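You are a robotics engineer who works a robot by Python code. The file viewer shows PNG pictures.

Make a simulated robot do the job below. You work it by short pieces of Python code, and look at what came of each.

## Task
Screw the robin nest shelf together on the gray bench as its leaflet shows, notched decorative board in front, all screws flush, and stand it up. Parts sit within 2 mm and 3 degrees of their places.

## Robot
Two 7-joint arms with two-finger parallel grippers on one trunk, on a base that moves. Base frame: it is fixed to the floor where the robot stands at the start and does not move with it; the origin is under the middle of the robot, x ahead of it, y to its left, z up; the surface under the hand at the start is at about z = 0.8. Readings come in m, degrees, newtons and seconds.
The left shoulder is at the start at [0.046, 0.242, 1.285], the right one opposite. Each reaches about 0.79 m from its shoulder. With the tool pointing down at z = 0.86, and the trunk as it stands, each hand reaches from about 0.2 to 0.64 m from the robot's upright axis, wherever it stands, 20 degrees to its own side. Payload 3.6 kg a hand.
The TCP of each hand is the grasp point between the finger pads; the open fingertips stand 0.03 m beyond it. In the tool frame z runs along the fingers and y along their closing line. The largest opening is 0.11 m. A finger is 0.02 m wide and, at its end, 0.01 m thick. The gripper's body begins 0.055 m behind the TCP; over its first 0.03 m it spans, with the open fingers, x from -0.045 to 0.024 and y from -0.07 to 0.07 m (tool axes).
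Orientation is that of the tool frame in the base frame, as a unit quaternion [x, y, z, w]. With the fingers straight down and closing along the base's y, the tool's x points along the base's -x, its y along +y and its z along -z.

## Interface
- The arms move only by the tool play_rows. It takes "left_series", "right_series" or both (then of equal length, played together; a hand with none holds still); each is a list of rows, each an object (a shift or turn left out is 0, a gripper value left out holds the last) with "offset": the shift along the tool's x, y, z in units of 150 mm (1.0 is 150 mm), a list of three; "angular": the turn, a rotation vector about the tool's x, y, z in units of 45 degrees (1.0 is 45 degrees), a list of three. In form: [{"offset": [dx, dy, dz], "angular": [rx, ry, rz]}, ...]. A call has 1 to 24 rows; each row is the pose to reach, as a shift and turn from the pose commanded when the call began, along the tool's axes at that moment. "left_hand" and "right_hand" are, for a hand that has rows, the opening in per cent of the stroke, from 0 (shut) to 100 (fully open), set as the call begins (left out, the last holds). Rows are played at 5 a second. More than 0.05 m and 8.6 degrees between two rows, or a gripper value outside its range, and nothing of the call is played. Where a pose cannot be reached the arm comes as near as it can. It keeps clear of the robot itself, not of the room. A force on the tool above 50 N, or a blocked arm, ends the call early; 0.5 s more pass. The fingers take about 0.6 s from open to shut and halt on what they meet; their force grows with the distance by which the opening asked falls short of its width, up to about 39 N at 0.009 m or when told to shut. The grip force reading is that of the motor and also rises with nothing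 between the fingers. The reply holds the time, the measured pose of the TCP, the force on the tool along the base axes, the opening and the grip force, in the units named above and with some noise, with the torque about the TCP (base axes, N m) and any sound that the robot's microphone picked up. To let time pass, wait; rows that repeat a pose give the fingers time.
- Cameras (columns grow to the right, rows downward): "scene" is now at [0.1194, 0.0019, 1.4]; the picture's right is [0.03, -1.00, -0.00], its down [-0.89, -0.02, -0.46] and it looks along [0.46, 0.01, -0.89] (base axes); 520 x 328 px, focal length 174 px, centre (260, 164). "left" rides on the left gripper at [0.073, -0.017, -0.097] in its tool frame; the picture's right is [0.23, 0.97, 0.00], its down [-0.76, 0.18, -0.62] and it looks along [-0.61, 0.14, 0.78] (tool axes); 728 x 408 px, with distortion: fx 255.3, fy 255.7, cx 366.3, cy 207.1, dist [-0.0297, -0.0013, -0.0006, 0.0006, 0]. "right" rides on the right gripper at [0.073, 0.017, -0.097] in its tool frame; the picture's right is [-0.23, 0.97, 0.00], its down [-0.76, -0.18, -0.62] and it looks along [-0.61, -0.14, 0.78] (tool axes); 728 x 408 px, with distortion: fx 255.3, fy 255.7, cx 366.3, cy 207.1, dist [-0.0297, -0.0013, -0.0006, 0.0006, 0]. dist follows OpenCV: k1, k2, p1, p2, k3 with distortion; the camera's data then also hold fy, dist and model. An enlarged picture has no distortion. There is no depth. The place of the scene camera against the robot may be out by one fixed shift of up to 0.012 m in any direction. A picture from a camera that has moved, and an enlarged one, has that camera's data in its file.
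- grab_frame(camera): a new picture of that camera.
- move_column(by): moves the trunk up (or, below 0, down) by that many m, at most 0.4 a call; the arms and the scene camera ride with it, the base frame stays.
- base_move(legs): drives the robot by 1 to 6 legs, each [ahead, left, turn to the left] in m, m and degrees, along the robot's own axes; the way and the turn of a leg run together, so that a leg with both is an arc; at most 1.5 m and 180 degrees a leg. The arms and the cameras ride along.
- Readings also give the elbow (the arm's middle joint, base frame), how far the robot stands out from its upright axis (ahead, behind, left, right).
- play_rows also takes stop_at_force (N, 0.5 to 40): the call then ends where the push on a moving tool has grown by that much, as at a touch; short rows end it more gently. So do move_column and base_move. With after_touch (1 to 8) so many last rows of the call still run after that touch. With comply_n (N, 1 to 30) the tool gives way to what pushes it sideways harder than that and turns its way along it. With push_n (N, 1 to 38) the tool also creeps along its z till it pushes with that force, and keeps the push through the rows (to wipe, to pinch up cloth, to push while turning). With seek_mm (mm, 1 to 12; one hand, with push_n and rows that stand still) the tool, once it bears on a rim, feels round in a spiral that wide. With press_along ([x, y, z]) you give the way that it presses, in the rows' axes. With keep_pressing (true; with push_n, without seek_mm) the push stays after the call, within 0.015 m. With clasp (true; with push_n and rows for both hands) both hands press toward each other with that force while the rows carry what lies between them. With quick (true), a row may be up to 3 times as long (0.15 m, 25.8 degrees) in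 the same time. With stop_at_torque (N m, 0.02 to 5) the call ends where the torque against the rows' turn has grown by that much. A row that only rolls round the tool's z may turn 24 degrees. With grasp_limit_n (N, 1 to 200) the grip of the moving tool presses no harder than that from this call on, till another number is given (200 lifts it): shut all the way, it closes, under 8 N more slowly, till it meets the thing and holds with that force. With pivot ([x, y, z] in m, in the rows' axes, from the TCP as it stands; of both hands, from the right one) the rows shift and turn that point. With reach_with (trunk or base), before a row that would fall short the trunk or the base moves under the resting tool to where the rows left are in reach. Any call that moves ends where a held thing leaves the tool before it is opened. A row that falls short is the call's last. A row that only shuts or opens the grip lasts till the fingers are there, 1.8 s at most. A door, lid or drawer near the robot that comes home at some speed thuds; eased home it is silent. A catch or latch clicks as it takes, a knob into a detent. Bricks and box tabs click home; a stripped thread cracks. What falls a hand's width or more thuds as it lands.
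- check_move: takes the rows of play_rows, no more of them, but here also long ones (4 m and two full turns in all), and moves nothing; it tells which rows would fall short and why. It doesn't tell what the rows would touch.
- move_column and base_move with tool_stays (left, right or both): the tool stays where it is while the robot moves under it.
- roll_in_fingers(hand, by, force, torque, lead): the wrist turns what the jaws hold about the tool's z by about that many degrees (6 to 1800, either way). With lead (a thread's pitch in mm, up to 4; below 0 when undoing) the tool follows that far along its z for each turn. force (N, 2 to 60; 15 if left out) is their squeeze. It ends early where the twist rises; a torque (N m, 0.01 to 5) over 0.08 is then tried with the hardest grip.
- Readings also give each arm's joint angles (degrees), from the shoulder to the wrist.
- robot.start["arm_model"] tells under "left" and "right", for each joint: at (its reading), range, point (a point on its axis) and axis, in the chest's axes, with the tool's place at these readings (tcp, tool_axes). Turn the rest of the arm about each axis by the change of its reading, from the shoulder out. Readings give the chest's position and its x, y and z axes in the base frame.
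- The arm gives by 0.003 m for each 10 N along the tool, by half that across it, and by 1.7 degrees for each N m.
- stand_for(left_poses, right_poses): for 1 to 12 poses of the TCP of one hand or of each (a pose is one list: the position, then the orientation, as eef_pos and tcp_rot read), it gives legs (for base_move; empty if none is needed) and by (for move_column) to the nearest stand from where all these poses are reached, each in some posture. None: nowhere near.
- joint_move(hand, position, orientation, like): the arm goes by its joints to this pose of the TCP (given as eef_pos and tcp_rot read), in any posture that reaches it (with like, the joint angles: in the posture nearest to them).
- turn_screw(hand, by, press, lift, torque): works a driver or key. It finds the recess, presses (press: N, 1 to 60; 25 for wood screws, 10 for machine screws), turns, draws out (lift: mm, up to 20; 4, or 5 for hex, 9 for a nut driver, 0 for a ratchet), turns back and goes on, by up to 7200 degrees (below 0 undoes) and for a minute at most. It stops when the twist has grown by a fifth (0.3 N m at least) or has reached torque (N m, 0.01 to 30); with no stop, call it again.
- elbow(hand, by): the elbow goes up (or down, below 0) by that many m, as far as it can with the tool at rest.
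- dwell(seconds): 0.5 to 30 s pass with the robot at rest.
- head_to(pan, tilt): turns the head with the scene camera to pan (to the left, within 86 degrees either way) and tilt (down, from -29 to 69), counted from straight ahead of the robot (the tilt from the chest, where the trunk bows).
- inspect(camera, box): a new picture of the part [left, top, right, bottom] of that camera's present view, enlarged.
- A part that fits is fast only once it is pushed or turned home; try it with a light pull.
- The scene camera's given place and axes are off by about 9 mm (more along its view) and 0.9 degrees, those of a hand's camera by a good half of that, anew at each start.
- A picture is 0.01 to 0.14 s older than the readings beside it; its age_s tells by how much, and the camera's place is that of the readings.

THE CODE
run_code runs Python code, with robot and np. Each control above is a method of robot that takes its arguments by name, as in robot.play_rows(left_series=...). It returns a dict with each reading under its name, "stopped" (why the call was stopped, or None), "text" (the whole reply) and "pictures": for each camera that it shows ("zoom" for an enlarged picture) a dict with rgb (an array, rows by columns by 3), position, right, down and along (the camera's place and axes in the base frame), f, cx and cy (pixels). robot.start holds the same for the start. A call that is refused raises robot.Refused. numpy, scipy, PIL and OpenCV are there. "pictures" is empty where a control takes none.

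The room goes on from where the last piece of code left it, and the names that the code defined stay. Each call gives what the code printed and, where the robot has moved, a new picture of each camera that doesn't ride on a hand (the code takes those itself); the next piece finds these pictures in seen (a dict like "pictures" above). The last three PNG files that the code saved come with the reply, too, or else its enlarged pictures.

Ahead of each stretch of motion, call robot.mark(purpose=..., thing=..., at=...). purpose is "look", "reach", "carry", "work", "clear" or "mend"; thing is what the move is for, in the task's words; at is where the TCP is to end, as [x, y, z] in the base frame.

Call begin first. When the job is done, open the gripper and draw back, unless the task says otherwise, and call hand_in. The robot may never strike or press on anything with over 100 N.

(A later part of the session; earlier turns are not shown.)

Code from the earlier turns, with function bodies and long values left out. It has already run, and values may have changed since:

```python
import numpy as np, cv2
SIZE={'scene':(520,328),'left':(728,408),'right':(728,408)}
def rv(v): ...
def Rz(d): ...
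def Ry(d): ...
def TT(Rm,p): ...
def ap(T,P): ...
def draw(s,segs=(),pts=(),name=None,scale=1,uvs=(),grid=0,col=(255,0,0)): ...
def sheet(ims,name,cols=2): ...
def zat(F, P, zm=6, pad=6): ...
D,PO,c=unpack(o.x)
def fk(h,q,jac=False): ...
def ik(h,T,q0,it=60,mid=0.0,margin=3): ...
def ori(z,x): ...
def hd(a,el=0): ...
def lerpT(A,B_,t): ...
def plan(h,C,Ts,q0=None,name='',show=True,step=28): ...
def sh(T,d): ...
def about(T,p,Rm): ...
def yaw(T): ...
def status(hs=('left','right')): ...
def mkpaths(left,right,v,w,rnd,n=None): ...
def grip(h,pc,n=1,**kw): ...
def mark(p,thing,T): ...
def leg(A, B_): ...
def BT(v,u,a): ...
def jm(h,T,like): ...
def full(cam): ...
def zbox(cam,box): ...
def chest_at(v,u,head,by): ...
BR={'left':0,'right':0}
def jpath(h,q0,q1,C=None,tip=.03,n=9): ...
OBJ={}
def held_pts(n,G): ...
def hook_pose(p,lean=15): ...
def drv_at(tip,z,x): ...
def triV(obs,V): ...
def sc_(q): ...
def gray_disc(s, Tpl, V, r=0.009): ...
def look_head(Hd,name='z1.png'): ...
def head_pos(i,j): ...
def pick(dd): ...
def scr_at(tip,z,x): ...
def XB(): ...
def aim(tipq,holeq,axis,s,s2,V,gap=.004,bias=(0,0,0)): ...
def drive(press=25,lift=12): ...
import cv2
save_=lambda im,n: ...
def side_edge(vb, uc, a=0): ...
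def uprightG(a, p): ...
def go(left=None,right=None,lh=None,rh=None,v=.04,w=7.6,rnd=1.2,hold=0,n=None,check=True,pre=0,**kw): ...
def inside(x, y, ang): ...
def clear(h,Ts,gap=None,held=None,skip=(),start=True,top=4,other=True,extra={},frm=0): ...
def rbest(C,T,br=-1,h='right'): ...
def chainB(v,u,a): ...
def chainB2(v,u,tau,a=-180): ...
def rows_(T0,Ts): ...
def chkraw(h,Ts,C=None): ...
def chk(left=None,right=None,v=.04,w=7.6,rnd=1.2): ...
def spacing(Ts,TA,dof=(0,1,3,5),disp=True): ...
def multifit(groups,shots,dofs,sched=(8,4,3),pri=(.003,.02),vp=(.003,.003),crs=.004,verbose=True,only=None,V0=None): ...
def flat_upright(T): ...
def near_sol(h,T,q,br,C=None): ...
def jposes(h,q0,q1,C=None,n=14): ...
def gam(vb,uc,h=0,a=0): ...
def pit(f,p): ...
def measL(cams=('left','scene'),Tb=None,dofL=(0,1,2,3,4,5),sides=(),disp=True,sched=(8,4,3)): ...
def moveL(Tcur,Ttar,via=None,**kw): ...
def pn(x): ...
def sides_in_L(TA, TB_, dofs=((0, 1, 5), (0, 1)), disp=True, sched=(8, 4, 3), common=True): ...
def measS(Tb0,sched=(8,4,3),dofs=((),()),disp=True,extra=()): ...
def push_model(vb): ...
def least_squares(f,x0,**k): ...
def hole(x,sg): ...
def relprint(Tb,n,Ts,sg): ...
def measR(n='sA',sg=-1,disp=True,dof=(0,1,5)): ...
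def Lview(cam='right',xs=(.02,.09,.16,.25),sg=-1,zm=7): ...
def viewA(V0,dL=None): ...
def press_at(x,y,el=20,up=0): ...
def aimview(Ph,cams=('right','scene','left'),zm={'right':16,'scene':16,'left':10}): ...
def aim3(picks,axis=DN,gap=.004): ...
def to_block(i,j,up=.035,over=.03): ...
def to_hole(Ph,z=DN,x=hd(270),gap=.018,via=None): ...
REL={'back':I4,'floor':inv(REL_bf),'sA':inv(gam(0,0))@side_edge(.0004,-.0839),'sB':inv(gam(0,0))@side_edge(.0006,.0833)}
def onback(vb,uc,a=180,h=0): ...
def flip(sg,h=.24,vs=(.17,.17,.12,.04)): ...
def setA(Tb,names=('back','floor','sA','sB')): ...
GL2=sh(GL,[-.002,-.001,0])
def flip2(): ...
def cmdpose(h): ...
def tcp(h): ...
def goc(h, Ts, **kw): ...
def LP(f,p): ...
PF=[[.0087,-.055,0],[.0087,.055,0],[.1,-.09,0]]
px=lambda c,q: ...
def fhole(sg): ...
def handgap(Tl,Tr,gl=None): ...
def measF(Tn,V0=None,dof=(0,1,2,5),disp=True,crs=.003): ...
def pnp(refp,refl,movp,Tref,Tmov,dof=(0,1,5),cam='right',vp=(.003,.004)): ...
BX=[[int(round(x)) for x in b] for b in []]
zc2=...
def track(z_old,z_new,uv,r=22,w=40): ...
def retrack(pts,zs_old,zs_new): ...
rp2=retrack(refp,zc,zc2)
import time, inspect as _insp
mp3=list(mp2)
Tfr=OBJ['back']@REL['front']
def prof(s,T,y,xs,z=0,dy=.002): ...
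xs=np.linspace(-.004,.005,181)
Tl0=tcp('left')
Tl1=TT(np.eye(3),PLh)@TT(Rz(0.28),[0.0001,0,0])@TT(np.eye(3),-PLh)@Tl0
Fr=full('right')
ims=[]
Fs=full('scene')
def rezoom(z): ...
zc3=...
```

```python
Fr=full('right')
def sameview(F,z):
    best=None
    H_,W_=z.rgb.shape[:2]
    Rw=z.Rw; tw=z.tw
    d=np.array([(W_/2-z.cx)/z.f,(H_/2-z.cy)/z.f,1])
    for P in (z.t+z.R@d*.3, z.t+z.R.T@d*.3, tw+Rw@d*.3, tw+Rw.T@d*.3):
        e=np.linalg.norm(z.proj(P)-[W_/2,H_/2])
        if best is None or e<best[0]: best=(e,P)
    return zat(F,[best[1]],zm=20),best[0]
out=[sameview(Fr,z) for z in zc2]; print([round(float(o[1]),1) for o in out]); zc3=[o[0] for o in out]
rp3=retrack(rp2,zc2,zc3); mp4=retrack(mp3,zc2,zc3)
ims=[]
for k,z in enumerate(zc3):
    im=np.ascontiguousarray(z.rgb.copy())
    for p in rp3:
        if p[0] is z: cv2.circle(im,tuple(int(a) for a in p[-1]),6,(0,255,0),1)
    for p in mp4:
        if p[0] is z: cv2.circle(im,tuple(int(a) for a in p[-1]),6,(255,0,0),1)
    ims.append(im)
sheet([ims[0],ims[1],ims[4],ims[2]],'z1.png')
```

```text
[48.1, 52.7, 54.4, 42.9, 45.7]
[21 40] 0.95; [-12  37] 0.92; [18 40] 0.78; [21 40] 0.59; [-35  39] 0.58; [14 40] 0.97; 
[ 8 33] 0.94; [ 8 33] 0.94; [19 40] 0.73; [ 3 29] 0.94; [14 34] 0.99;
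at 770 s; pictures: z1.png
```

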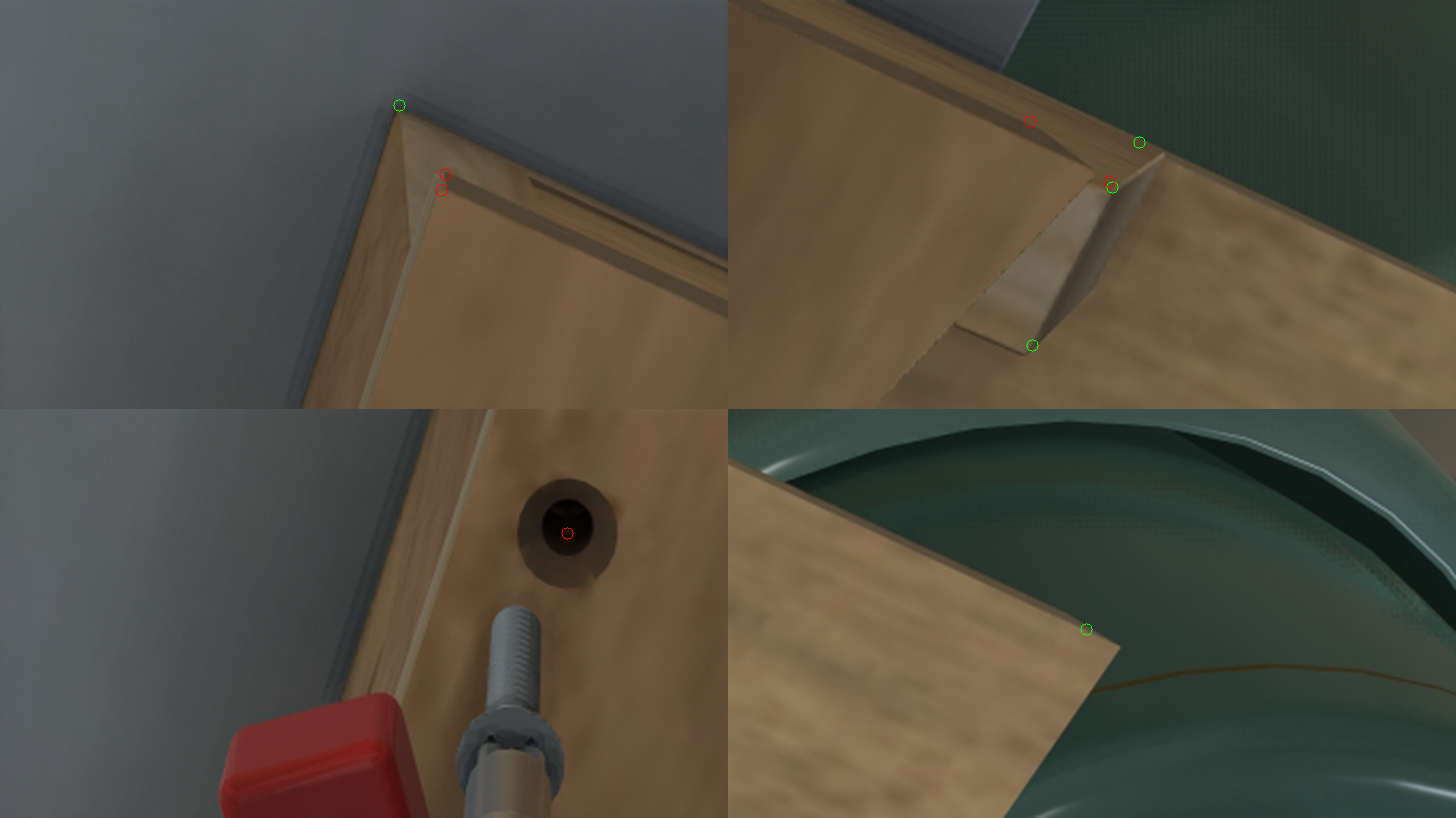

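```python
def retrack2(pts,zs_old,zs_new,w=57):
    out=[]
    for p in pts:
        i=[k for k,z in enumerate(zs_old) if z is p[0]][0]; uv,q=track(zs_old[i],zs_new[i],p[-1],r=22,w=w); out.append((zs_new[i],)+tuple(p[1:-1])+(uv,)); print(np.array(uv)-p[-1],round(q,2),end='; ')
    print(); return out
rp3=retrack2(rp2,zc2,zc3); mp4=retrack2(mp3,zc2,zc3)
mp4[2]=(mp4[2][0],mp4[2][1],(366,172))
rl3=[(zc3[0],[0,-0.09256,0],[0,-0.09256,-0.17],(410,244))]
Tm,Vr=pnp(rp3,rl3,mp4,OBJ['back'],sh(Tfr,[0,0,.0003]))
print('err',((ap(Tm,PF)-ap(Tfr,PF))*1e3).round(2))
```

```text
[21 42] 0.99; [14 49] 1.0; [14 49] 0.93; [14 49] 0.99; [-2 57] 1.0; [14 42] 1.0; 
[ 8 33] 0.94; [ 8 33] 0.94; [14 49] 0.88; [ 3 29] 0.94; [14 34] 0.99; 
V [-2.4  3.2 -0.6  0.4 -1.9 -0.5] res px [ 1. -1. -1.  4.  5. -3. -1.  3. -1. -1. -0. -3.  1.  1. -6. -1. -4. -4.  6.  7.  3. -2. -2.] sd [0.15 0.18 1.14]
err [[-0.94  0.02  0.3 ]
 [-0.37  0.03  0.3 ]
 [-1.11 -0.46  0.3 ]]
at 770 s; pictures: none, as the robot has not moved
```

```python
OBJ['front']=Tfr
Ph=fhole(+1); print(Ph)
aimview(Ph,('right','scene','left'),{'right':12,'scene':14,'left':8})
```

```text
[0.1515 0.4514 0.2083]
right pred tip [363. 246.] hole [369. 172.]
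scene pred tip [1054.  157.] hole [1058.  245.]
left pred tip [360. 744.] hole [367. 493.]
at 770 s; pictures: z1.png
```

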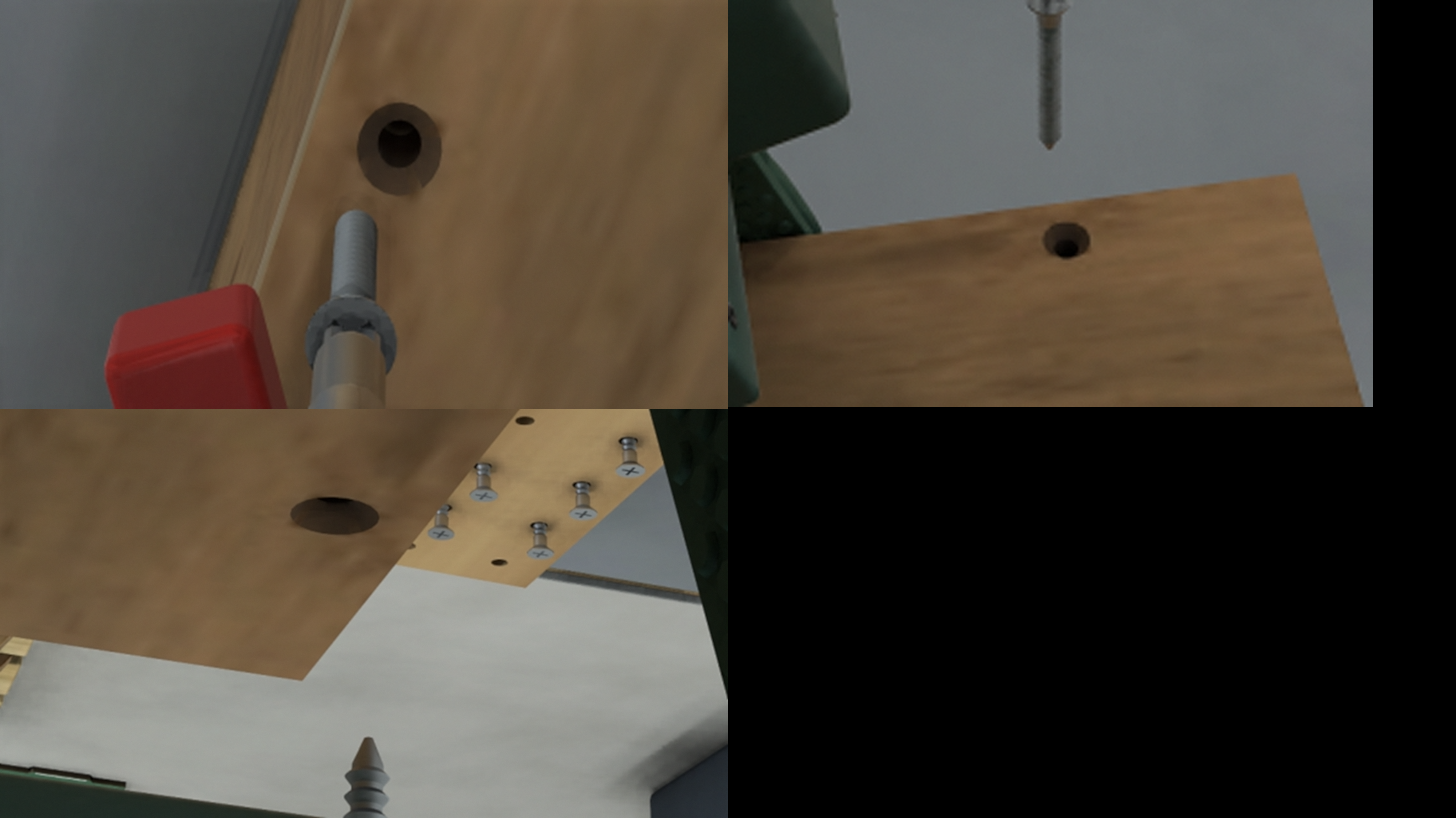

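```python
d=aim3({'right':((356,224),(399,148)),'scene':((1049,150),(1066,240)),'left':((368,737),(335,515))})
print(d)
Tt=sh(tcp('right'),d); print('handgap',handgap(tcp('left'),Tt),handgap(tcp('left'),sh(Tt,[0,0,-.04])))
mark('carry','screw',Tt)
go(right=[Tt],v=.015,n=6,check=False); status()
aimview(Ph,('right','scene','left'),{'right':16,'scene':16,'left':10})
```

```text
tip-hole mm [ 2.8  3.1 22. ] [0.96, 1.24, 0.53] [1.12, 1.45, 0.66] hole [0.1498 0.449  0.2101] tip in tool [ 0.0019 -0.0005  0.2066]
[-0.0028 -0.0031 -0.018 ]
handgap [(30, 'body', 'chuck'), (37, 'body', 'bit'), (39, 'body', 'drv')] [(16, 'body', 'drv'), (22, 'body', 'chuck'), (27, 'wrist', 'body')]
l p [0.1211 0.5117 0.2262] z [ 0.003 -0.344 -0.939] x [-0.015  0.939 -0.344] F [-0.3  1.  -0.9] M [ 0.1  -0.   -0.02] gap 0.0716 38.7 q [ 84  22 -94 100 104 -76  10]
r p [0.1501 0.4493 0.4223] z [ 0.001 -0.    -1.   ] x [ 0.575 -0.818  0.001] F [-0.8 -0.4 -2.8] M [-0.02  0.03 -0.04] gap 0.0421 38.8 q [ 107   22  -87   93  144 -121  -12]
right pred tip [377. 203.] hole [352. 211.]
scene pred tip [1061.  192.] hole [1039.  222.]
left pred tip [347. 669.] hole [377. 554.]
at 772 s; pictures: scene, z1.png
```

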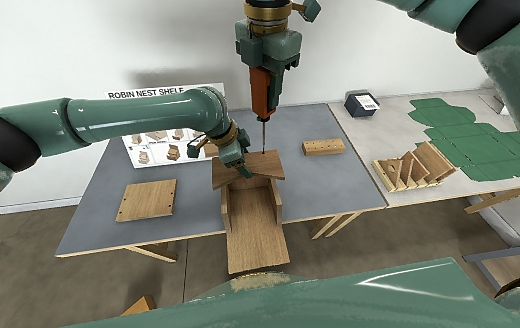

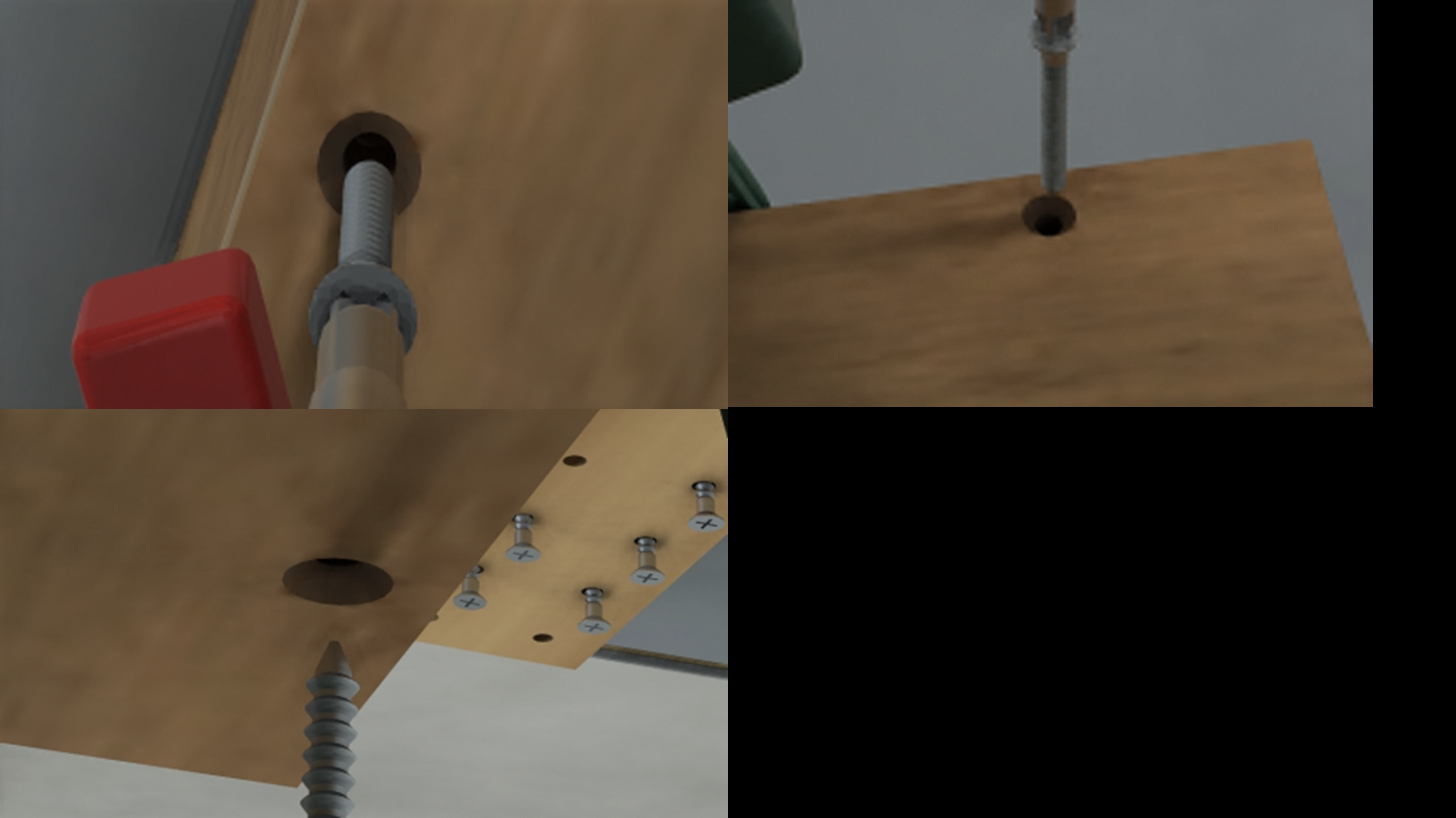

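```python
d=aim3({'right':((368,176),(369,165)),'scene':((1055,199),(1049,215)),'left':((335,641),(338,581))}); print(d)
```

```text
tip-hole mm [-0.1 -0.5  4.5] [1.12, 1.11, 1.24] [1.24, 1.52, 1.4] hole [0.1508 0.4485 0.2095] tip in tool [0.0013 0.0003 0.2083]
[ 0.0001  0.0005 -0.0005]
at 772 s; pictures: none, as the robot has not moved
```

```python
r=drive(); print(r['text'][:900])
```

```text
[turn_screw] t=803.9 STOP: the driver has come to a stand: the screw is home, or wants a harder push turned: 0.0 | stopped: the driver has come to a stand: the screw is home, or wants a harder push
l p [0.1201 0.5105 0.2267] z [ 0.001 -0.343 -0.939] x [-0.017  0.939 -0.343] F [-1.4 -0.6 -2.7] M [0.11 0.13 0.01] gap 0.0716 39.3 q [ 84  22 -94  99 105 -76  10]
r p [0.1492 0.4514 0.3799] z [-0.     0.001 -1.   ] x [ 0.594 -0.805 -0.001] F [-0.4 -0.3 -2.6] M [-0.05 -0.04 -0.03] gap 0.0421 39.6 q [ 102   23  -87   95  137 -117  -14]
moved (tool) [-2.3 -0.4 42.5] t 32
time_s: 803.9
left_eef_pos: [0.3927, 0.1248, 1.0262]
left_tcp_rot: [0.753, 0.635, -0.134, 0.11]
left_wrist_force: [-1.5, -0.3, -2.7]
left_moment: [0.13, 0.11, 0.01]
left_finger_gap: 0.0716
left_finger_force: 39.3
left_joint angles: [83.7, 21.6, -94.3, 99.3, 104.7, -75.7, 10.0]
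left_elbow: [0.3725, 0.4757, 1.2405]
right_eef_pos: [0.4089, 0.0612, 1.1785]
right_tcp_rot: [0.847, -0.531, 0.0, 0.0]
right_wrist_force: [-0.4, -0.2, -2.6]
right_moment: [-0.06, -0.03, -0.03]
right_finger_gap: 0.0421
right_finger_force: 39.6
right_joint angles: [101.7, 22.7, -86.9, 95.1, 137.1, -117.2, -14.4]
right_elbow: [0.2457, -0.1798, 1.3374]
trunk travel left (down, up): [-0.41, 0.353]
robot x, y, heading: [-0.0228, 0.2157, -10.8]
stands out: [0.512, 0.309, 0.388, 0.396]
chest position: [0.0007, 0.2086, 1.2971]
chest axes: [[0.9799, -0.1878, -0.0676], [0.1883, 0.9821, 0.0001], [0.0664, -0.0128, 0.9977]]
head
at 804 s; pictures: scene, z1.png
```

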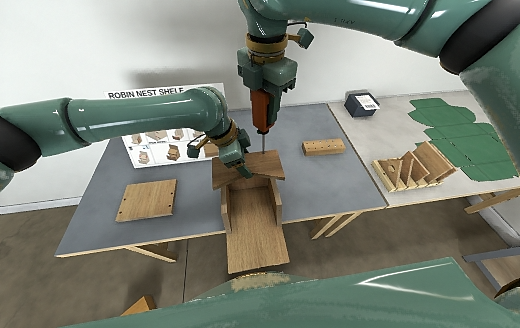

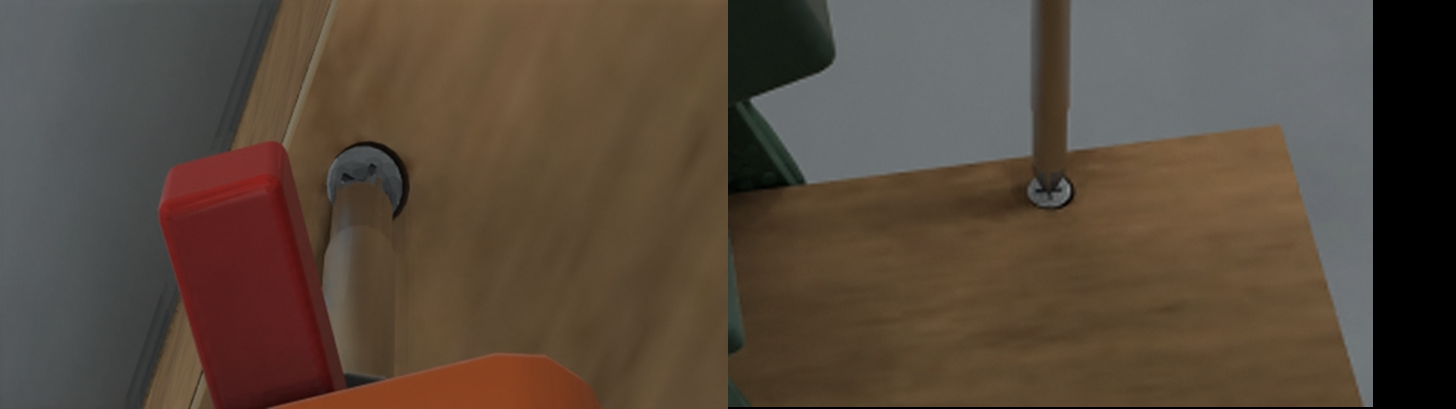

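```python
Fl=full('left'); Fr=full('right'); Fs=full('scene')
ims=[zat(Fl,[fhole(+1)],zm=12).rgb]
for y in (.088,.08,.07):
    s=zat(Fr,[ap(Tfr,[0,y,0])],zm=20); p=prof(s,Tfr,y,xs); g=np.gradient(p)
    if y in (.088,): ims.append(s.rgb)
ims.append(zat(Fl,[fhole(-1)],zm=8).rgb)
ims.append(draw(zat(Fs,ap(Tfr,[[0,.1,0],[0,-.1,0],[.1,.1,0],[.1,-.1,0]]),zm=6),scale=1.24))
sheet(ims,'z1.png')
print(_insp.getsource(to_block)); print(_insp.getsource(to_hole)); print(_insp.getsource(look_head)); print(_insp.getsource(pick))
```

```text
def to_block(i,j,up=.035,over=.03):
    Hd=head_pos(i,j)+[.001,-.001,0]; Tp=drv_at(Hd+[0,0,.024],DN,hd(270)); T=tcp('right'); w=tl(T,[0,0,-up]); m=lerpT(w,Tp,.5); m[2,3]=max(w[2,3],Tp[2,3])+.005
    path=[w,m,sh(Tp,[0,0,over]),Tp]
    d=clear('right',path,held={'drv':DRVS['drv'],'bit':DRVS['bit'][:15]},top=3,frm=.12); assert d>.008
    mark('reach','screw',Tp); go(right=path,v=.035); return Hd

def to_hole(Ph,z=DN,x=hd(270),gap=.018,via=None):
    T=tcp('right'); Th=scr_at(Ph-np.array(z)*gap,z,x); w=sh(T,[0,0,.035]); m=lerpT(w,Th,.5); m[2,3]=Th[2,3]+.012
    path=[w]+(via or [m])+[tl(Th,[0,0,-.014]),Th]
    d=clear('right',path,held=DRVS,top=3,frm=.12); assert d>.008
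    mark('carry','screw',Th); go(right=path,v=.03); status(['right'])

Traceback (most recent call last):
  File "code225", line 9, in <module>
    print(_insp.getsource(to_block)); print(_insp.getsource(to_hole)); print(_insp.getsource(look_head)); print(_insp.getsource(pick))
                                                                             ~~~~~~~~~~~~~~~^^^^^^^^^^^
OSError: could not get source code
at 804 s; pictures: z1.png
```

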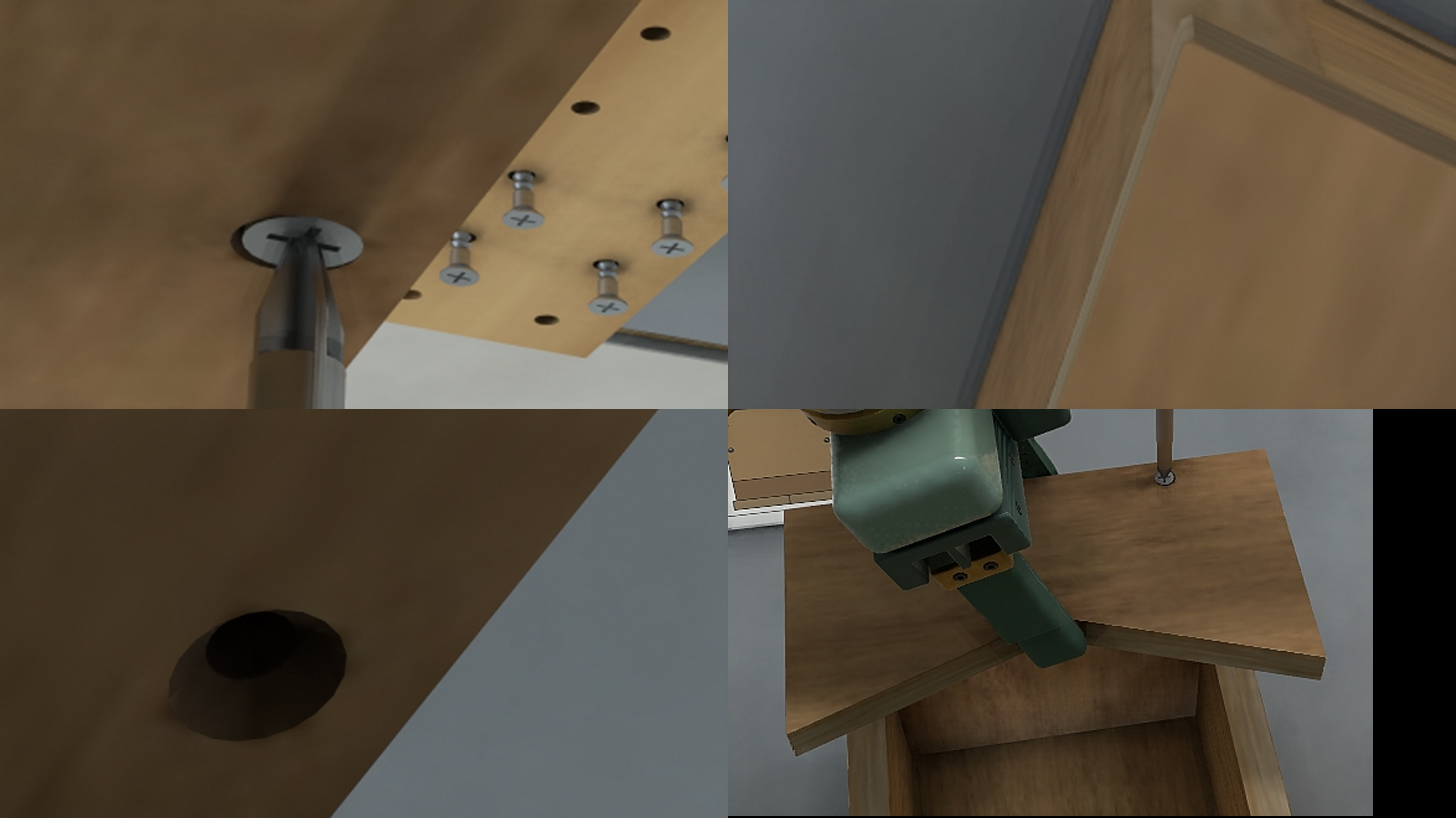

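```python
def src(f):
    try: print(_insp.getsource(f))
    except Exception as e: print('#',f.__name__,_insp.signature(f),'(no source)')
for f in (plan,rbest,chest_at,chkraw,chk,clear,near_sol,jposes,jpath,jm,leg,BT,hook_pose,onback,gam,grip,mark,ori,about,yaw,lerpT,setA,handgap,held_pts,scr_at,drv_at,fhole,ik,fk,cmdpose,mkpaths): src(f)
print(BR)
for h in ('left','right'): print([j['range'] for j in robot.start['arm_model'][h]['joints']] if 'joints' in robot.start['arm_model'][h] else robot.start['arm_model'][h])
print(GL2.round(3)); print(list(OBJ)); print(OBJ['roof'].round(4)); print(REL['sA'].round(4),REL['sB'].round(4))
```

```text
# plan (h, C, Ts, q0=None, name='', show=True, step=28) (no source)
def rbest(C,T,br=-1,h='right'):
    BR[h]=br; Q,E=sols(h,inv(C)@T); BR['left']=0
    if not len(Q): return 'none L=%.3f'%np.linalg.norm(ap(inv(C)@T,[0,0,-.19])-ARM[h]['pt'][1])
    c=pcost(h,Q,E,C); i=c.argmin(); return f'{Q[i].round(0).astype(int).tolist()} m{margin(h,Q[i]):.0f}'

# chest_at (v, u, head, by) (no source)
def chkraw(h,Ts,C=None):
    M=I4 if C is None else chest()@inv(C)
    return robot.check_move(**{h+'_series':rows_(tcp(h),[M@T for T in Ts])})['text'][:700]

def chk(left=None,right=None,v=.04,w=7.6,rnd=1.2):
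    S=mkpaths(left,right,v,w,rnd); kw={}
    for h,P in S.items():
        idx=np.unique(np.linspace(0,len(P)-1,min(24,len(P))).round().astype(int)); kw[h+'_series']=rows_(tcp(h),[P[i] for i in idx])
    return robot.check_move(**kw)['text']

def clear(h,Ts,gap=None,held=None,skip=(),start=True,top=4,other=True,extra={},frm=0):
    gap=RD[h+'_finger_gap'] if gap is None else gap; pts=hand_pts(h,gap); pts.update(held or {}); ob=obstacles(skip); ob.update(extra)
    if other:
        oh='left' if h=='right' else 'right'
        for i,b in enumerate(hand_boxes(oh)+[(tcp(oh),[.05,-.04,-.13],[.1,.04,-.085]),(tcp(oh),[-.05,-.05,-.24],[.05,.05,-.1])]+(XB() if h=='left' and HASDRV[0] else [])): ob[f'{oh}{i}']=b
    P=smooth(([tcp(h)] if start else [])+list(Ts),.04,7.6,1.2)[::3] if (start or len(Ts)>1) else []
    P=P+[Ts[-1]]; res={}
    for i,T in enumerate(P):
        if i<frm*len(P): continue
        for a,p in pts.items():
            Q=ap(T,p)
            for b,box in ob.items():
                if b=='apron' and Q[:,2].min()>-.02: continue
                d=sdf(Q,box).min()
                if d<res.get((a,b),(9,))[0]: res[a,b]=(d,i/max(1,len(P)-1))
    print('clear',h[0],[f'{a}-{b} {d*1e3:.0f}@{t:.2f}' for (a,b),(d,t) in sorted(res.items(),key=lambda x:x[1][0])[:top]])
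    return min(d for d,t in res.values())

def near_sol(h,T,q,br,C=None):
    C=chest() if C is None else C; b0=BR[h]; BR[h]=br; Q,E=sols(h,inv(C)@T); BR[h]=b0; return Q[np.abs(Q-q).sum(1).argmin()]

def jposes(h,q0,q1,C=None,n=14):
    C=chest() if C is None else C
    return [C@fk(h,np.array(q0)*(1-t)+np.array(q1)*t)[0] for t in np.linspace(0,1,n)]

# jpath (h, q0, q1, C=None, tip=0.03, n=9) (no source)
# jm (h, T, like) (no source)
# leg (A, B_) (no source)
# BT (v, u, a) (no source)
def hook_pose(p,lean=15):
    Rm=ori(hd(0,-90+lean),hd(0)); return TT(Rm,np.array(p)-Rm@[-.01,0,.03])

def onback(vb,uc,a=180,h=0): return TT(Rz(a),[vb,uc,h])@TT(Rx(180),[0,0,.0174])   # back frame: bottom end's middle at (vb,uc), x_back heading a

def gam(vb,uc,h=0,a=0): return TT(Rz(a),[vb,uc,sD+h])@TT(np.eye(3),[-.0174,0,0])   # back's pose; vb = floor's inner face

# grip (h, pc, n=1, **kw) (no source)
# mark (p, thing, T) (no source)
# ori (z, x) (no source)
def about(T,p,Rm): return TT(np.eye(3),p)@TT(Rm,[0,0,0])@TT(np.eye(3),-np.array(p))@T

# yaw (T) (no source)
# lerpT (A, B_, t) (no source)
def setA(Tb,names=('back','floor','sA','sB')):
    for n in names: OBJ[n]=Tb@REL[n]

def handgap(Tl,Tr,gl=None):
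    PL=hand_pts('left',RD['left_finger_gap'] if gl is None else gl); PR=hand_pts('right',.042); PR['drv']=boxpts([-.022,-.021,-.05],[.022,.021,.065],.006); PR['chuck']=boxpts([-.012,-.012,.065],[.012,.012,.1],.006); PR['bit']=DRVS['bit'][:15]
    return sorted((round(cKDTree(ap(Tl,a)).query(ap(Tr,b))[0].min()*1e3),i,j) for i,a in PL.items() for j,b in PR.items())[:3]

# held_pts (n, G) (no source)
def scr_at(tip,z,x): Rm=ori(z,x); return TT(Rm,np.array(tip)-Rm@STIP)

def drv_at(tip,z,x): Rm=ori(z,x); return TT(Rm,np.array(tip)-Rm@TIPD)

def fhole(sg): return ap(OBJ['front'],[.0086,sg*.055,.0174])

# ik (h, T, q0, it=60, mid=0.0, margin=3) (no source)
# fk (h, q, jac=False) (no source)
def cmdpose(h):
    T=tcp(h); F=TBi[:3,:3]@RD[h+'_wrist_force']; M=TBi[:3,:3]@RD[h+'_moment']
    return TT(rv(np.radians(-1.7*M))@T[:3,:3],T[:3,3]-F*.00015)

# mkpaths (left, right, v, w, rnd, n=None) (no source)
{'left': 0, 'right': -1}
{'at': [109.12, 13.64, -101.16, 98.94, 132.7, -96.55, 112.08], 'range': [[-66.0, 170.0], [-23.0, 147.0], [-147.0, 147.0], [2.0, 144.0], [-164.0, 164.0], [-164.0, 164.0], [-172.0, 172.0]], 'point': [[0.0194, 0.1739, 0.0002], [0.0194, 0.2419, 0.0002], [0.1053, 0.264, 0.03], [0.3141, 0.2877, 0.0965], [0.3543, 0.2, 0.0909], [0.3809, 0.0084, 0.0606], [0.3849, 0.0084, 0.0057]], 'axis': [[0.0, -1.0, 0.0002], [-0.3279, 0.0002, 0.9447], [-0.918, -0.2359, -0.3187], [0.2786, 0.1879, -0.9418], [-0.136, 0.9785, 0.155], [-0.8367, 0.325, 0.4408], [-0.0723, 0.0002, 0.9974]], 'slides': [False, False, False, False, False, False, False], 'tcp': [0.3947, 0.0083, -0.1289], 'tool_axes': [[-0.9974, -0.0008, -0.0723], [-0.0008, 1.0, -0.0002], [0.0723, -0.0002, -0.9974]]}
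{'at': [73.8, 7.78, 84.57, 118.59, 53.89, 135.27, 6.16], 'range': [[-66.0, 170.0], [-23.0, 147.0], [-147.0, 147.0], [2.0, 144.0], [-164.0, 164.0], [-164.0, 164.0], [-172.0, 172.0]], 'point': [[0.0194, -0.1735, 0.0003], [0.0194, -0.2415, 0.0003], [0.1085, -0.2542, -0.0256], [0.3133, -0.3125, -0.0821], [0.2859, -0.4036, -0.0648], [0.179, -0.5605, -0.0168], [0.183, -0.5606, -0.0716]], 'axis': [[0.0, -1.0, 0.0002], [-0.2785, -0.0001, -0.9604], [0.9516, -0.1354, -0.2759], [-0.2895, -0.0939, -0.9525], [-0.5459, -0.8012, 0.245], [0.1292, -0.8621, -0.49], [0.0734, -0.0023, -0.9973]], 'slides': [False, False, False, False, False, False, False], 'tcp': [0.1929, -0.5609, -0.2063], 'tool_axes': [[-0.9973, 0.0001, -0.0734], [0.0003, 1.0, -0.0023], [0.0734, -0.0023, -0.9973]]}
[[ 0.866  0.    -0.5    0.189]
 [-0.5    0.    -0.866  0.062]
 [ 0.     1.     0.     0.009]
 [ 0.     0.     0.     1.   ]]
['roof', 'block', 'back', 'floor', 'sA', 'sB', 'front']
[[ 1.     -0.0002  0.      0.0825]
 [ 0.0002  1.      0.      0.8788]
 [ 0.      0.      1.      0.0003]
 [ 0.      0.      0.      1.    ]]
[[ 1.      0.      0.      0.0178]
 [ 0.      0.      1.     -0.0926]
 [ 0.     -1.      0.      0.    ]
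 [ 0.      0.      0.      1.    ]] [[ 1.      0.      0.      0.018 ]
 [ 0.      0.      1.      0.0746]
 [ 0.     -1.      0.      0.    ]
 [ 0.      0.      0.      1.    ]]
at 804 s; pictures: none, as the robot has not moved
```

```python
def upr(vc,uc,psi,h=0):
    f=hd(psi); x=np.array([0,0,1.]); z=-f; y=np.cross(z,x); return TT(np.c_[x,y,z],np.array([vc,uc,h])-f*.0868)
def gtop(al,y=.03,d=.012,sx=1):
    # grip in the back's frame: tool z points down the back, al degrees toward -y
    z=np.array([-np.cos(np.radians(al)),-np.sin(np.radians(al)),0]); x=sx*np.array([-z[1],z[0],0])*1.0
    return TT(ori(z,x),[D['bH']-d,y,.0087])
print(gtop(60,sx=1).round(3))
Tb0=OBJ['back'].copy(); print(Tb0.round(4))
def standpath(G,vc,uc,psi,sgn=1,vpiv=None,n1=6,n2=8):
    pv=ap(Tb0,[0,0,.0174]); Ts=[]
    vp=vc-.104 if vpiv is None else vpiv
    for t in np.linspace(0,1,n1+1):
        Ts.append(sh(about(Tb0,pv,Ry(90*t)),[(vp-pv[0])*t,(uc-pv[1])*t,0]))
    a0=np.degrees(np.arctan2(-Ts[-1][1,2],-Ts[-1][0,2])); c0=ap(Ts[-1],[0,0,-.0868]); 
    for t in np.linspace(0,1,n2+1)[1:]:
        Ts.append(upr(c0[0]+(vc-c0[0])*t,uc,a0+(psi-a0)*t,.01))
    return [T@G for T in Ts],Ts
Ts,Tbs=standpath(gtop(30),.16,.45,180); print(Tbs[6].round(3))
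r_=plan('left',chest_at(-.31,.44,10,0),Ts); print(type(r_))
```

```text
[[ 0.866  0.    -0.5    0.273]
 [-0.5    0.    -0.866  0.03 ]
 [ 0.     1.     0.     0.009]
 [ 0.     0.     0.     1.   ]]
[[-0.9999 -0.0157 -0.      0.1592]
 [-0.0157  0.9999  0.      0.5066]
 [ 0.      0.     -1.      0.0174]
 [ 0.      0.      0.      1.    ]]
[[-0.     0.    -1.     0.073]
 [-0.016  1.     0.     0.45 ]
 [ 1.     0.016 -0.     0.   ]
 [ 0.     0.     0.     1.   ]]
 l no solution at 8 / 40 [-0.089  0.507  0.181] L=0.236
<class 'NoneType'>
at 804 s; pictures: none, as the robot has not moved
```

```python
def standpath(G,vc,uc,psi,vpiv=None,upiv=None,n1=6,n2=8,lift=.01):
    pv=ap(Tb0,[0,0,.0174]); Ts=[]; ax=Tb0[:3,1]
    vp=vc-.104 if vpiv is None else vpiv; up_=uc if upiv is None else upiv
    for t in np.linspace(0,1,n1+1):
        Ts.append(sh(about(Tb0,pv,rv(ax*np.radians(90*t))),[(vp-pv[0])*t,(up_-pv[1])*t,0]))
    a0=np.degrees(np.arctan2(-Ts[-1][1,2],-Ts[-1][0,2])); c0=ap(Ts[-1],[0,0,-.0868]); 
    for t in np.linspace(0,1,n2+1)[1:]:
        Ts.append(upr(c0[0]+(vc-c0[0])*t,c0[1]+(uc-c0[1])*t,a0+(psi-a0)*t,lift))
    return [T@G for T in Ts],Ts
import itertools
t0=time.time()
for (bv,bu,ba,by),al,sx,psi in itertools.product([(-.33,.44,0,0),(-.36,.42,0,0),(-.33,.40,0,-.04)],(15,30),(1,-1),(180,-180)):
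    Ts,Tbs=standpath(gtop(al,.02,sx=sx),.17,.42,psi,vpiv=.11)
    plan('left',chest_at(bv,bu,ba,by),Ts,name=str((bv,bu,ba,by,al,sx,psi)))
print(time.time()-t0)
```

```text
(-0.33, 0.44, 0, 0, 15, 1, 180) l no solution at 9 / 43 [-0.053  0.48   0.199] L=0.244
(-0.33, 0.44, 0, 0, 15, 1, -180) l no solution at 9 / 43 [-0.053  0.48   0.199] L=0.244
(-0.33, 0.44, 0, 0, 15, -1, 180) l no solution at 9 / 43 [-0.053  0.48   0.199] L=0.244
(-0.33, 0.44, 0, 0, 15, -1, -180) l no solution at 9 / 43 [-0.053  0.48   0.199] L=0.244
(-0.33, 0.44, 0, 0, 30, 1, 180) l no solution at 8 / 43 [-0.065  0.485  0.181] L=0.245
(-0.33, 0.44, 0, 0, 30, 1, -180) l no solution at 8 / 43 [-0.065  0.485  0.181] L=0.245
(-0.33, 0.44, 0, 0, 30, -1, 180) l no solution at 8 / 43 [-0.065  0.485  0.181] L=0.245
(-0.33, 0.44, 0, 0, 30, -1, -180) l no solution at 8 / 43 [-0.065  0.485  0.181] L=0.245
(-0.36, 0.42, 0, 0, 15, 1, 180) l no solution at 9 / 43 [-0.053  0.48   0.199] L=0.247
(-0.36, 0.42, 0, 0, 15, 1, -180) l no solution at 9 / 43 [-0.053  0.48   0.199] L=0.247
(-0.36, 0.42, 0, 0, 15, -1, 180) l no solution at 9 / 43 [-0.053  0.48   0.199] L=0.247
(-0.36, 0.42, 0, 0, 15, -1, -180) l no solution at 9 / 43 [-0.053  0.48   0.199] L=0.247
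(-0.36, 0.42, 0, 0, 30, 1, 180) l no solution at 8 / 43 [-0.065  0.485  0.181] L=0.250
(-0.36, 0.42, 0, 0, 30, 1, -180) l no solution at 8 / 43 [-0.065  0.485  0.181] L=0.250
(-0.36, 0.42, 0, 0, 30, -1, 180) l no solution at 8 / 43 [-0.065  0.485  0.181] L=0.250
(-0.36, 0.42, 0, 0, 30, -1, -180) l no solution at 8 / 43 [-0.065  0.485  0.181] L=0.250
(-0.33, 0.4, 0, -0.04, 15, 1, 180) l no solution at 6 / 43 [-0.09   0.494  0.144] L=0.236
(-0.33, 0.4, 0, -0.04, 15, 1, -180) l no solution at 6 / 43 [-0.09   0.494  0.144] L=0.236
(-0.33, 0.4, 0, -0.04, 15, -1, 180) l no solution at 6 / 43 [-0.09   0.494  0.144] L=0.236
(-0.33, 0.4, 0, -0.04, 15, -1, -180) l no solution at 6 / 43 [-0.09   0.494  0.144] L=0.236
(-0.33, 0.4, 0, -0.04, 30, 1, 180) l no solution at 6 / 43 [-0.09   0.494  0.144] L=0.231
(-0.33, 0.4, 0, -0.04, 30, 1, -180) l no solution at 6 / 43 [-0.09   0.494  0.144] L=0.231
(-0.33, 0.4, 0, -0.04, 30, -1, 180) l no solution at 6 / 43 [-0.09   0.494  0.144] L=0.231
(-0.33, 0.4, 0, -0.04, 30, -1, -180) l no solution at 6 / 43 [-0.09   0.494  0.144] L=0.231
2.4030532836914062
at 804 s; pictures: none, as the robot has not moved
```

```python
def standpath(G,pe,psi,n=12,yp=.8,lift=0):
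    pv=ap(Tb0,[0,0,.0174]); Ts=[]; ax=Tb0[:3,1]; a0=.9
    for t in np.linspace(0,1,n+1):
        T=about(Tb0,pv,Rz((psi-a0)*t**yp)@rv(ax*np.radians(90*t)))
        Ts.append(sh(T,[(pe[0]-pv[0])*t,(pe[1]-pv[1])*t,0]))
    return [T@G for T in Ts],Ts
t0=time.time()
for (bv,bu,ba,by),al,sx in itertools.product([(-.31,.48,0,0),(-.31,.44,0,0),(-.31,.44,10,0),(-.33,.40,0,0),(-.31,.44,0,-.05)],(10,20,30,40),(1,-1)):
    Ts,Tbs=standpath(gtop(al,.02,sx=sx),(.24,.47),-145)
    plan('left',chest_at(bv,bu,ba,by),Ts,name=str((bv,bu,ba,by,al,sx)))
print(time.time()-t0)
```

```text
(-0.31, 0.48, 0, 0, 10, 1) l no solution at 24 / 32 [0.272 0.58  0.248] L=0.605
(-0.31, 0.48, 0, 0, 10, -1) l no solution at 24 / 32 [0.272 0.58  0.248] L=0.605
(-0.31, 0.48, 0, 0, 20, 1) l no solution at 22 / 32 [0.251 0.623 0.232] L=0.606
(-0.31, 0.48, 0, 0, 20, -1) l no solution at 22 / 32 [0.251 0.623 0.232] L=0.606
(-0.31, 0.48, 0, 0, 30, 1) l no solution at 21 / 32 [0.237 0.643 0.222] L=0.620
(-0.31, 0.48, 0, 0, 30, -1) l no solution at 21 / 32 [0.237 0.643 0.222] L=0.620
(-0.31, 0.48, 0, 0, 40, 1) l no solution at 19 / 32 [0.196 0.676 0.199] L=0.604
(-0.31, 0.48, 0, 0, 40, -1) l no solution at 19 / 32 [0.196 0.676 0.199] L=0.604
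(-0.31, 0.44, 0, 0, 10, 1) l no solution at 25 / 32 [0.279 0.558 0.256] L=0.612
(-0.31, 0.44, 0, 0, 10, -1) l no solution at 25 / 32 [0.279 0.558 0.256] L=0.612
(-0.31, 0.44, 0, 0, 20, 1) l no solution at 22 / 32 [0.251 0.623 0.232] L=0.607
(-0.31, 0.44, 0, 0, 20, -1) l no solution at 22 / 32 [0.251 0.623 0.232] L=0.607
(-0.31, 0.44, 0, 0, 30, 1) l no solution at 21 / 32 [0.237 0.643 0.222] L=0.622
(-0.31, 0.44, 0, 0, 30, -1) l no solution at 21 / 32 [0.237 0.643 0.222] L=0.622
(-0.31, 0.44, 0, 0, 40, 1) l no solution at 19 / 32 [0.196 0.676 0.199] L=0.610
(-0.31, 0.44, 0, 0, 40, -1) l no solution at 19 / 32 [0.196 0.676 0.199] L=0.610
(-0.31, 0.44, 10, 0, 10, 1) l no solution at 22 / 32 [0.251 0.623 0.232] L=0.618
(-0.31, 0.44, 10, 0, 10, -1) l no solution at 22 / 32 [0.251 0.623 0.232] L=0.618
(-0.31, 0.44, 10, 0, 20, 1) l no solution at 20 / 32 [0.217 0.66  0.211] L=0.611
(-0.31, 0.44, 10, 0, 20, -1) l no solution at 20 / 32 [0.217 0.66  0.211] L=0.611
(-0.31, 0.44, 10, 0, 30, 1) l no solution at 18 / 32 [0.179 0.684 0.191] L=0.603
(-0.31, 0.44, 10, 0, 30, -1) l no solution at 18 / 32 [0.179 0.684 0.191] L=0.603
(-0.31, 0.44, 10, 0, 40, 1) l no solution at 17 / 32 [0.162 0.691 0.182] L=0.616
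(-0.31, 0.44, 10, 0, 40, -1) l no solution at 17 / 32 [0.162 0.691 0.182] L=0.616
(-0.33, 0.4, 0, 0, 10, 1) l no solution at 23 / 32 [0.265 0.602 0.241] L=0.614
(-0.33, 0.4, 0, 0, 10, -1) l no solution at 23 / 32 [0.265 0.602 0.241] L=0.614
(-0.33, 0.4, 0, 0, 20, 1) l no solution at 21 / 32 [0.237 0.643 0.222] L=0.617
(-0.33, 0.4, 0, 0, 20, -1) l no solution at 21 / 32 [0.237 0.643 0.222] L=0.617
(-0.33, 0.4, 0, 0, 30, 1) l no solution at 19 / 32 [0.196 0.676 0.199] L=0.610
(-0.33, 0.4, 0, 0, 30, -1) l no solution at 19 / 32 [0.196 0.676 0.199] L=0.610
(-0.33, 0.4, 0, 0, 40, 1) l no solution at 17 / 32 [0.162 0.691 0.182] L=0.608
(-0.33, 0.4, 0, 0, 40, -1) l no solution at 17 / 32 [0.162 0.691 0.182] L=0.608
(-0.31, 0.44, 0, -0.05, 10, 1) l no solution at 27 / 32 [0.279 0.515 0.266] L=0.605
(-0.31, 0.44, 0, -0.05, 10, -1) l no solution at 27 / 32 [0.279 0.515 0.266] L=0.605
(-0.31, 0.44, 0, -0.05, 20, 1) l no solution at 23 / 32 [0.265 0.602 0.241] L=0.605
(-0.31, 0.44, 0, -0.05, 20, -1) l no solution at 23 / 32 [0.265 0.602 0.241] L=0.605
(-0.31, 0.44, 0, -0.05, 30, 1) l no solution at 22 / 32 [0.251 0.623 0.232] L=0.617
(-0.31, 0.44, 0, -0.05, 30, -1) l no solution at 22 / 32 [0.251 0.623 0.232] L=0.617
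(-0.31, 0.44, 0, -0.05, 40, 1) l no solution at 20 / 32 [0.217 0.66  0.211] L=0.606
(-0.31, 0.44, 0, -0.05, 40, -1) l no solution at 20 / 32 [0.217 0.66  0.211] L=0.606
9.064916133880615
at 804 s; pictures: none, as the robot has not moved
```

```python
def standpath(G,cen,psi,psi1=-85,n1=8,n2=6,lift=.01):
    pv=ap(Tb0,[0,0,.0174]); Ts=[]; ax=Tb0[:3,1]; a0=.9
    for t in np.linspace(0,1,n1+1): Ts.append(about(Tb0,pv,Rz((psi1-a0)*t)@rv(ax*np.radians(90*t))))
    c0=ap(Ts[-1],[0,0,-.0868])
    for t in np.linspace(0,1,n2+1)[1:]:
        Ts.append(upr(c0[0]+(cen[0]-c0[0])*t**2,c0[1]+(cen[1]-c0[1])*t**.8,psi1+(psi-psi1)*t,lift))
    return [T@G for T in Ts],Ts
for (bv,bu,ba,by),al,sx in itertools.product([(-.30,.46,0,0),(-.30,.43,0,0),(-.30,.40,0,0),(-.30,.43,0,-.05)],(15,25,35),(1,-1)):
    Ts,Tbs=standpath(gtop(al,.02,sx=sx),(.155,.53),-150)
    plan('left',chest_at(bv,bu,ba,by),Ts,name=str((bv,bu,ba,by,al,sx)))
```

```text
(-0.3, 0.46, 0, 0, 15, 1) l [-29  11 -43  79  17  64  34] -> [  90    7  -87   55  131 -132   36] cost 29 marg 5 elb [-0.41  0.74  0.21] [0.06 0.71 0.47] wr(ch) [0.55 0.06 0.02]
(-0.3, 0.46, 0, 0, 15, -1) l [ -30   10  -41   80 -132  -63   71] -> [  96    7  -98   55 -130  123  -55] cost 26 marg 5 elb [-0.41  0.73  0.22] [0.06 0.71 0.49] wr(ch) [0.55 0.06 0.02]
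(-0.3, 0.46, 0, 0, 25, 1) l [-26  17 -47  82  16  59  41] -> [  93   -2  -95   40  139 -141   35] cost 55 marg 9 elb [-0.39  0.78  0.21] [0.05 0.66 0.48] wr(ch) [0.56 0.03 0.01]
(-0.3, 0.46, 0, 0, 25, -1) l [ -24   19  -50   82 -129  -60   70] -> [  97   -3 -109   40 -129  131  -67] cost 35 marg 10 elb [-0.38  0.78  0.21] [0.05 0.66 0.49] wr(ch) [0.56 0.03 0.01]
(-0.3, 0.46, 0, 0, 35, 1) l no solution at 26 / 35 [0.213 0.541 0.283] L=0.607
(-0.3, 0.46, 0, 0, 35, -1) l no solution at 26 / 35 [0.213 0.541 0.283] L=0.607
(-0.3, 0.43, 0, 0, 15, 1) l [-32  12 -37  82  12  62  42] -> [  90   12  -86   59  130 -133   35] cost 28 marg 7 elb [-0.42  0.72  0.22] [0.05 0.71 0.47] wr(ch) [0.55 0.09 0.02]
(-0.3, 0.43, 0, 0, 15, -1) l [ -29   15  -42   82 -127  -64   71] -> [  97   12 -101   59 -126  120  -54] cost 25 marg 7 elb [-0.41  0.73  0.22] [0.06 0.71 0.5 ] wr(ch) [0.55 0.09 0.02]
(-0.3, 0.43, 0, 0, 25, 1) l [-24  24 -51  84  22  62  38] -> [  94    4  -98   47  140 -138   34] cost 45 marg 8 elb [-0.38  0.78  0.22] [0.06 0.66 0.48] wr(ch) [0.56 0.06 0.01]
(-0.3, 0.43, 0, 0, 25, -1) l [ -24   24  -51   84 -124  -62   72] -> [  98    3 -109   47 -128  129  -65] cost 24 marg 13 elb [-0.38  0.78  0.22] [0.06 0.66 0.5 ] wr(ch) [0.56 0.06 0.01]
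(-0.3, 0.43, 0, 0, 35, 1) l no solution at 28 / 35 [0.227 0.551 0.283] L=0.606
(-0.3, 0.43, 0, 0, 35, -1) l no solution at 28 / 35 [0.227 0.551 0.283] L=0.606
(-0.3, 0.4, 0, 0, 15, 1) l [-29  20 -43  84  21  66  36] -> [  91   17  -89   63  131 -130   32] cost 29 marg 10 elb [-0.4   0.73  0.22] [0.05 0.7  0.47] wr(ch) [0.55 0.12 0.02]
(-0.3, 0.4, 0, 0, 15, -1) l [ -29   20  -43   84 -123  -66   73] -> [  98   16 -101   63 -127  120  -55] cost 24 marg 10 elb [-0.4   0.73  0.23] [0.05 0.7  0.5 ] wr(ch) [0.55 0.12 0.02]
(-0.3, 0.4, 0, 0, 25, 1) l [-40  -7   1  85 159 -63 -54] -> [  96    9 -101   52  140 -135   32] cost 53 marg 5 elb [-0.45  0.6   0.25] [0.06 0.66 0.49] wr(ch) [0.56 0.09 0.01]
(-0.3, 0.4, 0, 0, 25, -1) l [-40  -1  -6  85 -43  59 -93] -> [ 100    7 -112   52 -124  126  -63] cost 28 marg 15 elb [-0.45  0.63  0.24] [0.06 0.66 0.51] wr(ch) [0.56 0.09 0.01]
(-0.3, 0.4, 0, 0, 35, 1) l [-39  -5   4  86 149 -68 -41] -> [  98   -2 -118   37 -133  139  101] cost 10646 marg 2 elb [-0.45  0.61  0.24] [0.06 0.61 0.49] wr(ch) [ 0.58  0.07 -0.01]
(-0.3, 0.4, 0, 0, 35, -1) l [-39   0  -3  86 -58  63 -82] -> [  98   -2 -118   37 -133  139  -79] cost 51 marg 13 elb [-0.45  0.64  0.24] [0.06 0.61 0.49] wr(ch) [ 0.58  0.07 -0.01]
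(-0.3, 0.43, 0, -0.05, 15, 1) l no solution at 7 / 35 [-0.051  0.622  0.128] L=0.244
(-0.3, 0.43, 0, -0.05, 15, -1) l no solution at 7 / 35 [-0.051  0.622  0.128] L=0.244
(-0.3, 0.43, 0, -0.05, 25, 1) l [ -29   28  -48   98 -125  -56 -117] -> [ 109    5 -113   54 -121  131  116] cost 10425 marg 3 elb [-0.39  0.8   0.19] [0.06 0.67 0.49] wr(ch) [0.55 0.06 0.08]
(-0.3, 0.43, 0, -0.05, 25, -1) l [ -29   28  -48   98 -125  -56   63] -> [ 109    5 -113   54 -121  131  -64] cost 30 marg 3 elb [-0.39  0.8   0.19] [0.06 0.67 0.49] wr(ch) [0.55 0.06 0.08]
(-0.3, 0.43, 0, -0.05, 35, 1) l [ -26   34  -51  100 -131  -51 -111] -> [ 107   -4 -122   40 -128  145  100] cost 20500 marg 2 elb [-0.37  0.83  0.2 ] [0.06 0.62 0.48] wr(ch) [0.56 0.04 0.06]
(-0.3, 0.43, 0, -0.05, 35, -1) l [-45  -1  -7 100 -58  55 -78] -> [ 107   -4 -122   40 -128  145  -80] cost 66 marg 8 elb [-0.47  0.66  0.22] [0.06 0.62 0.48] wr(ch) [0.56 0.04 0.06]
at 804 s; pictures: none, as the robot has not moved
```

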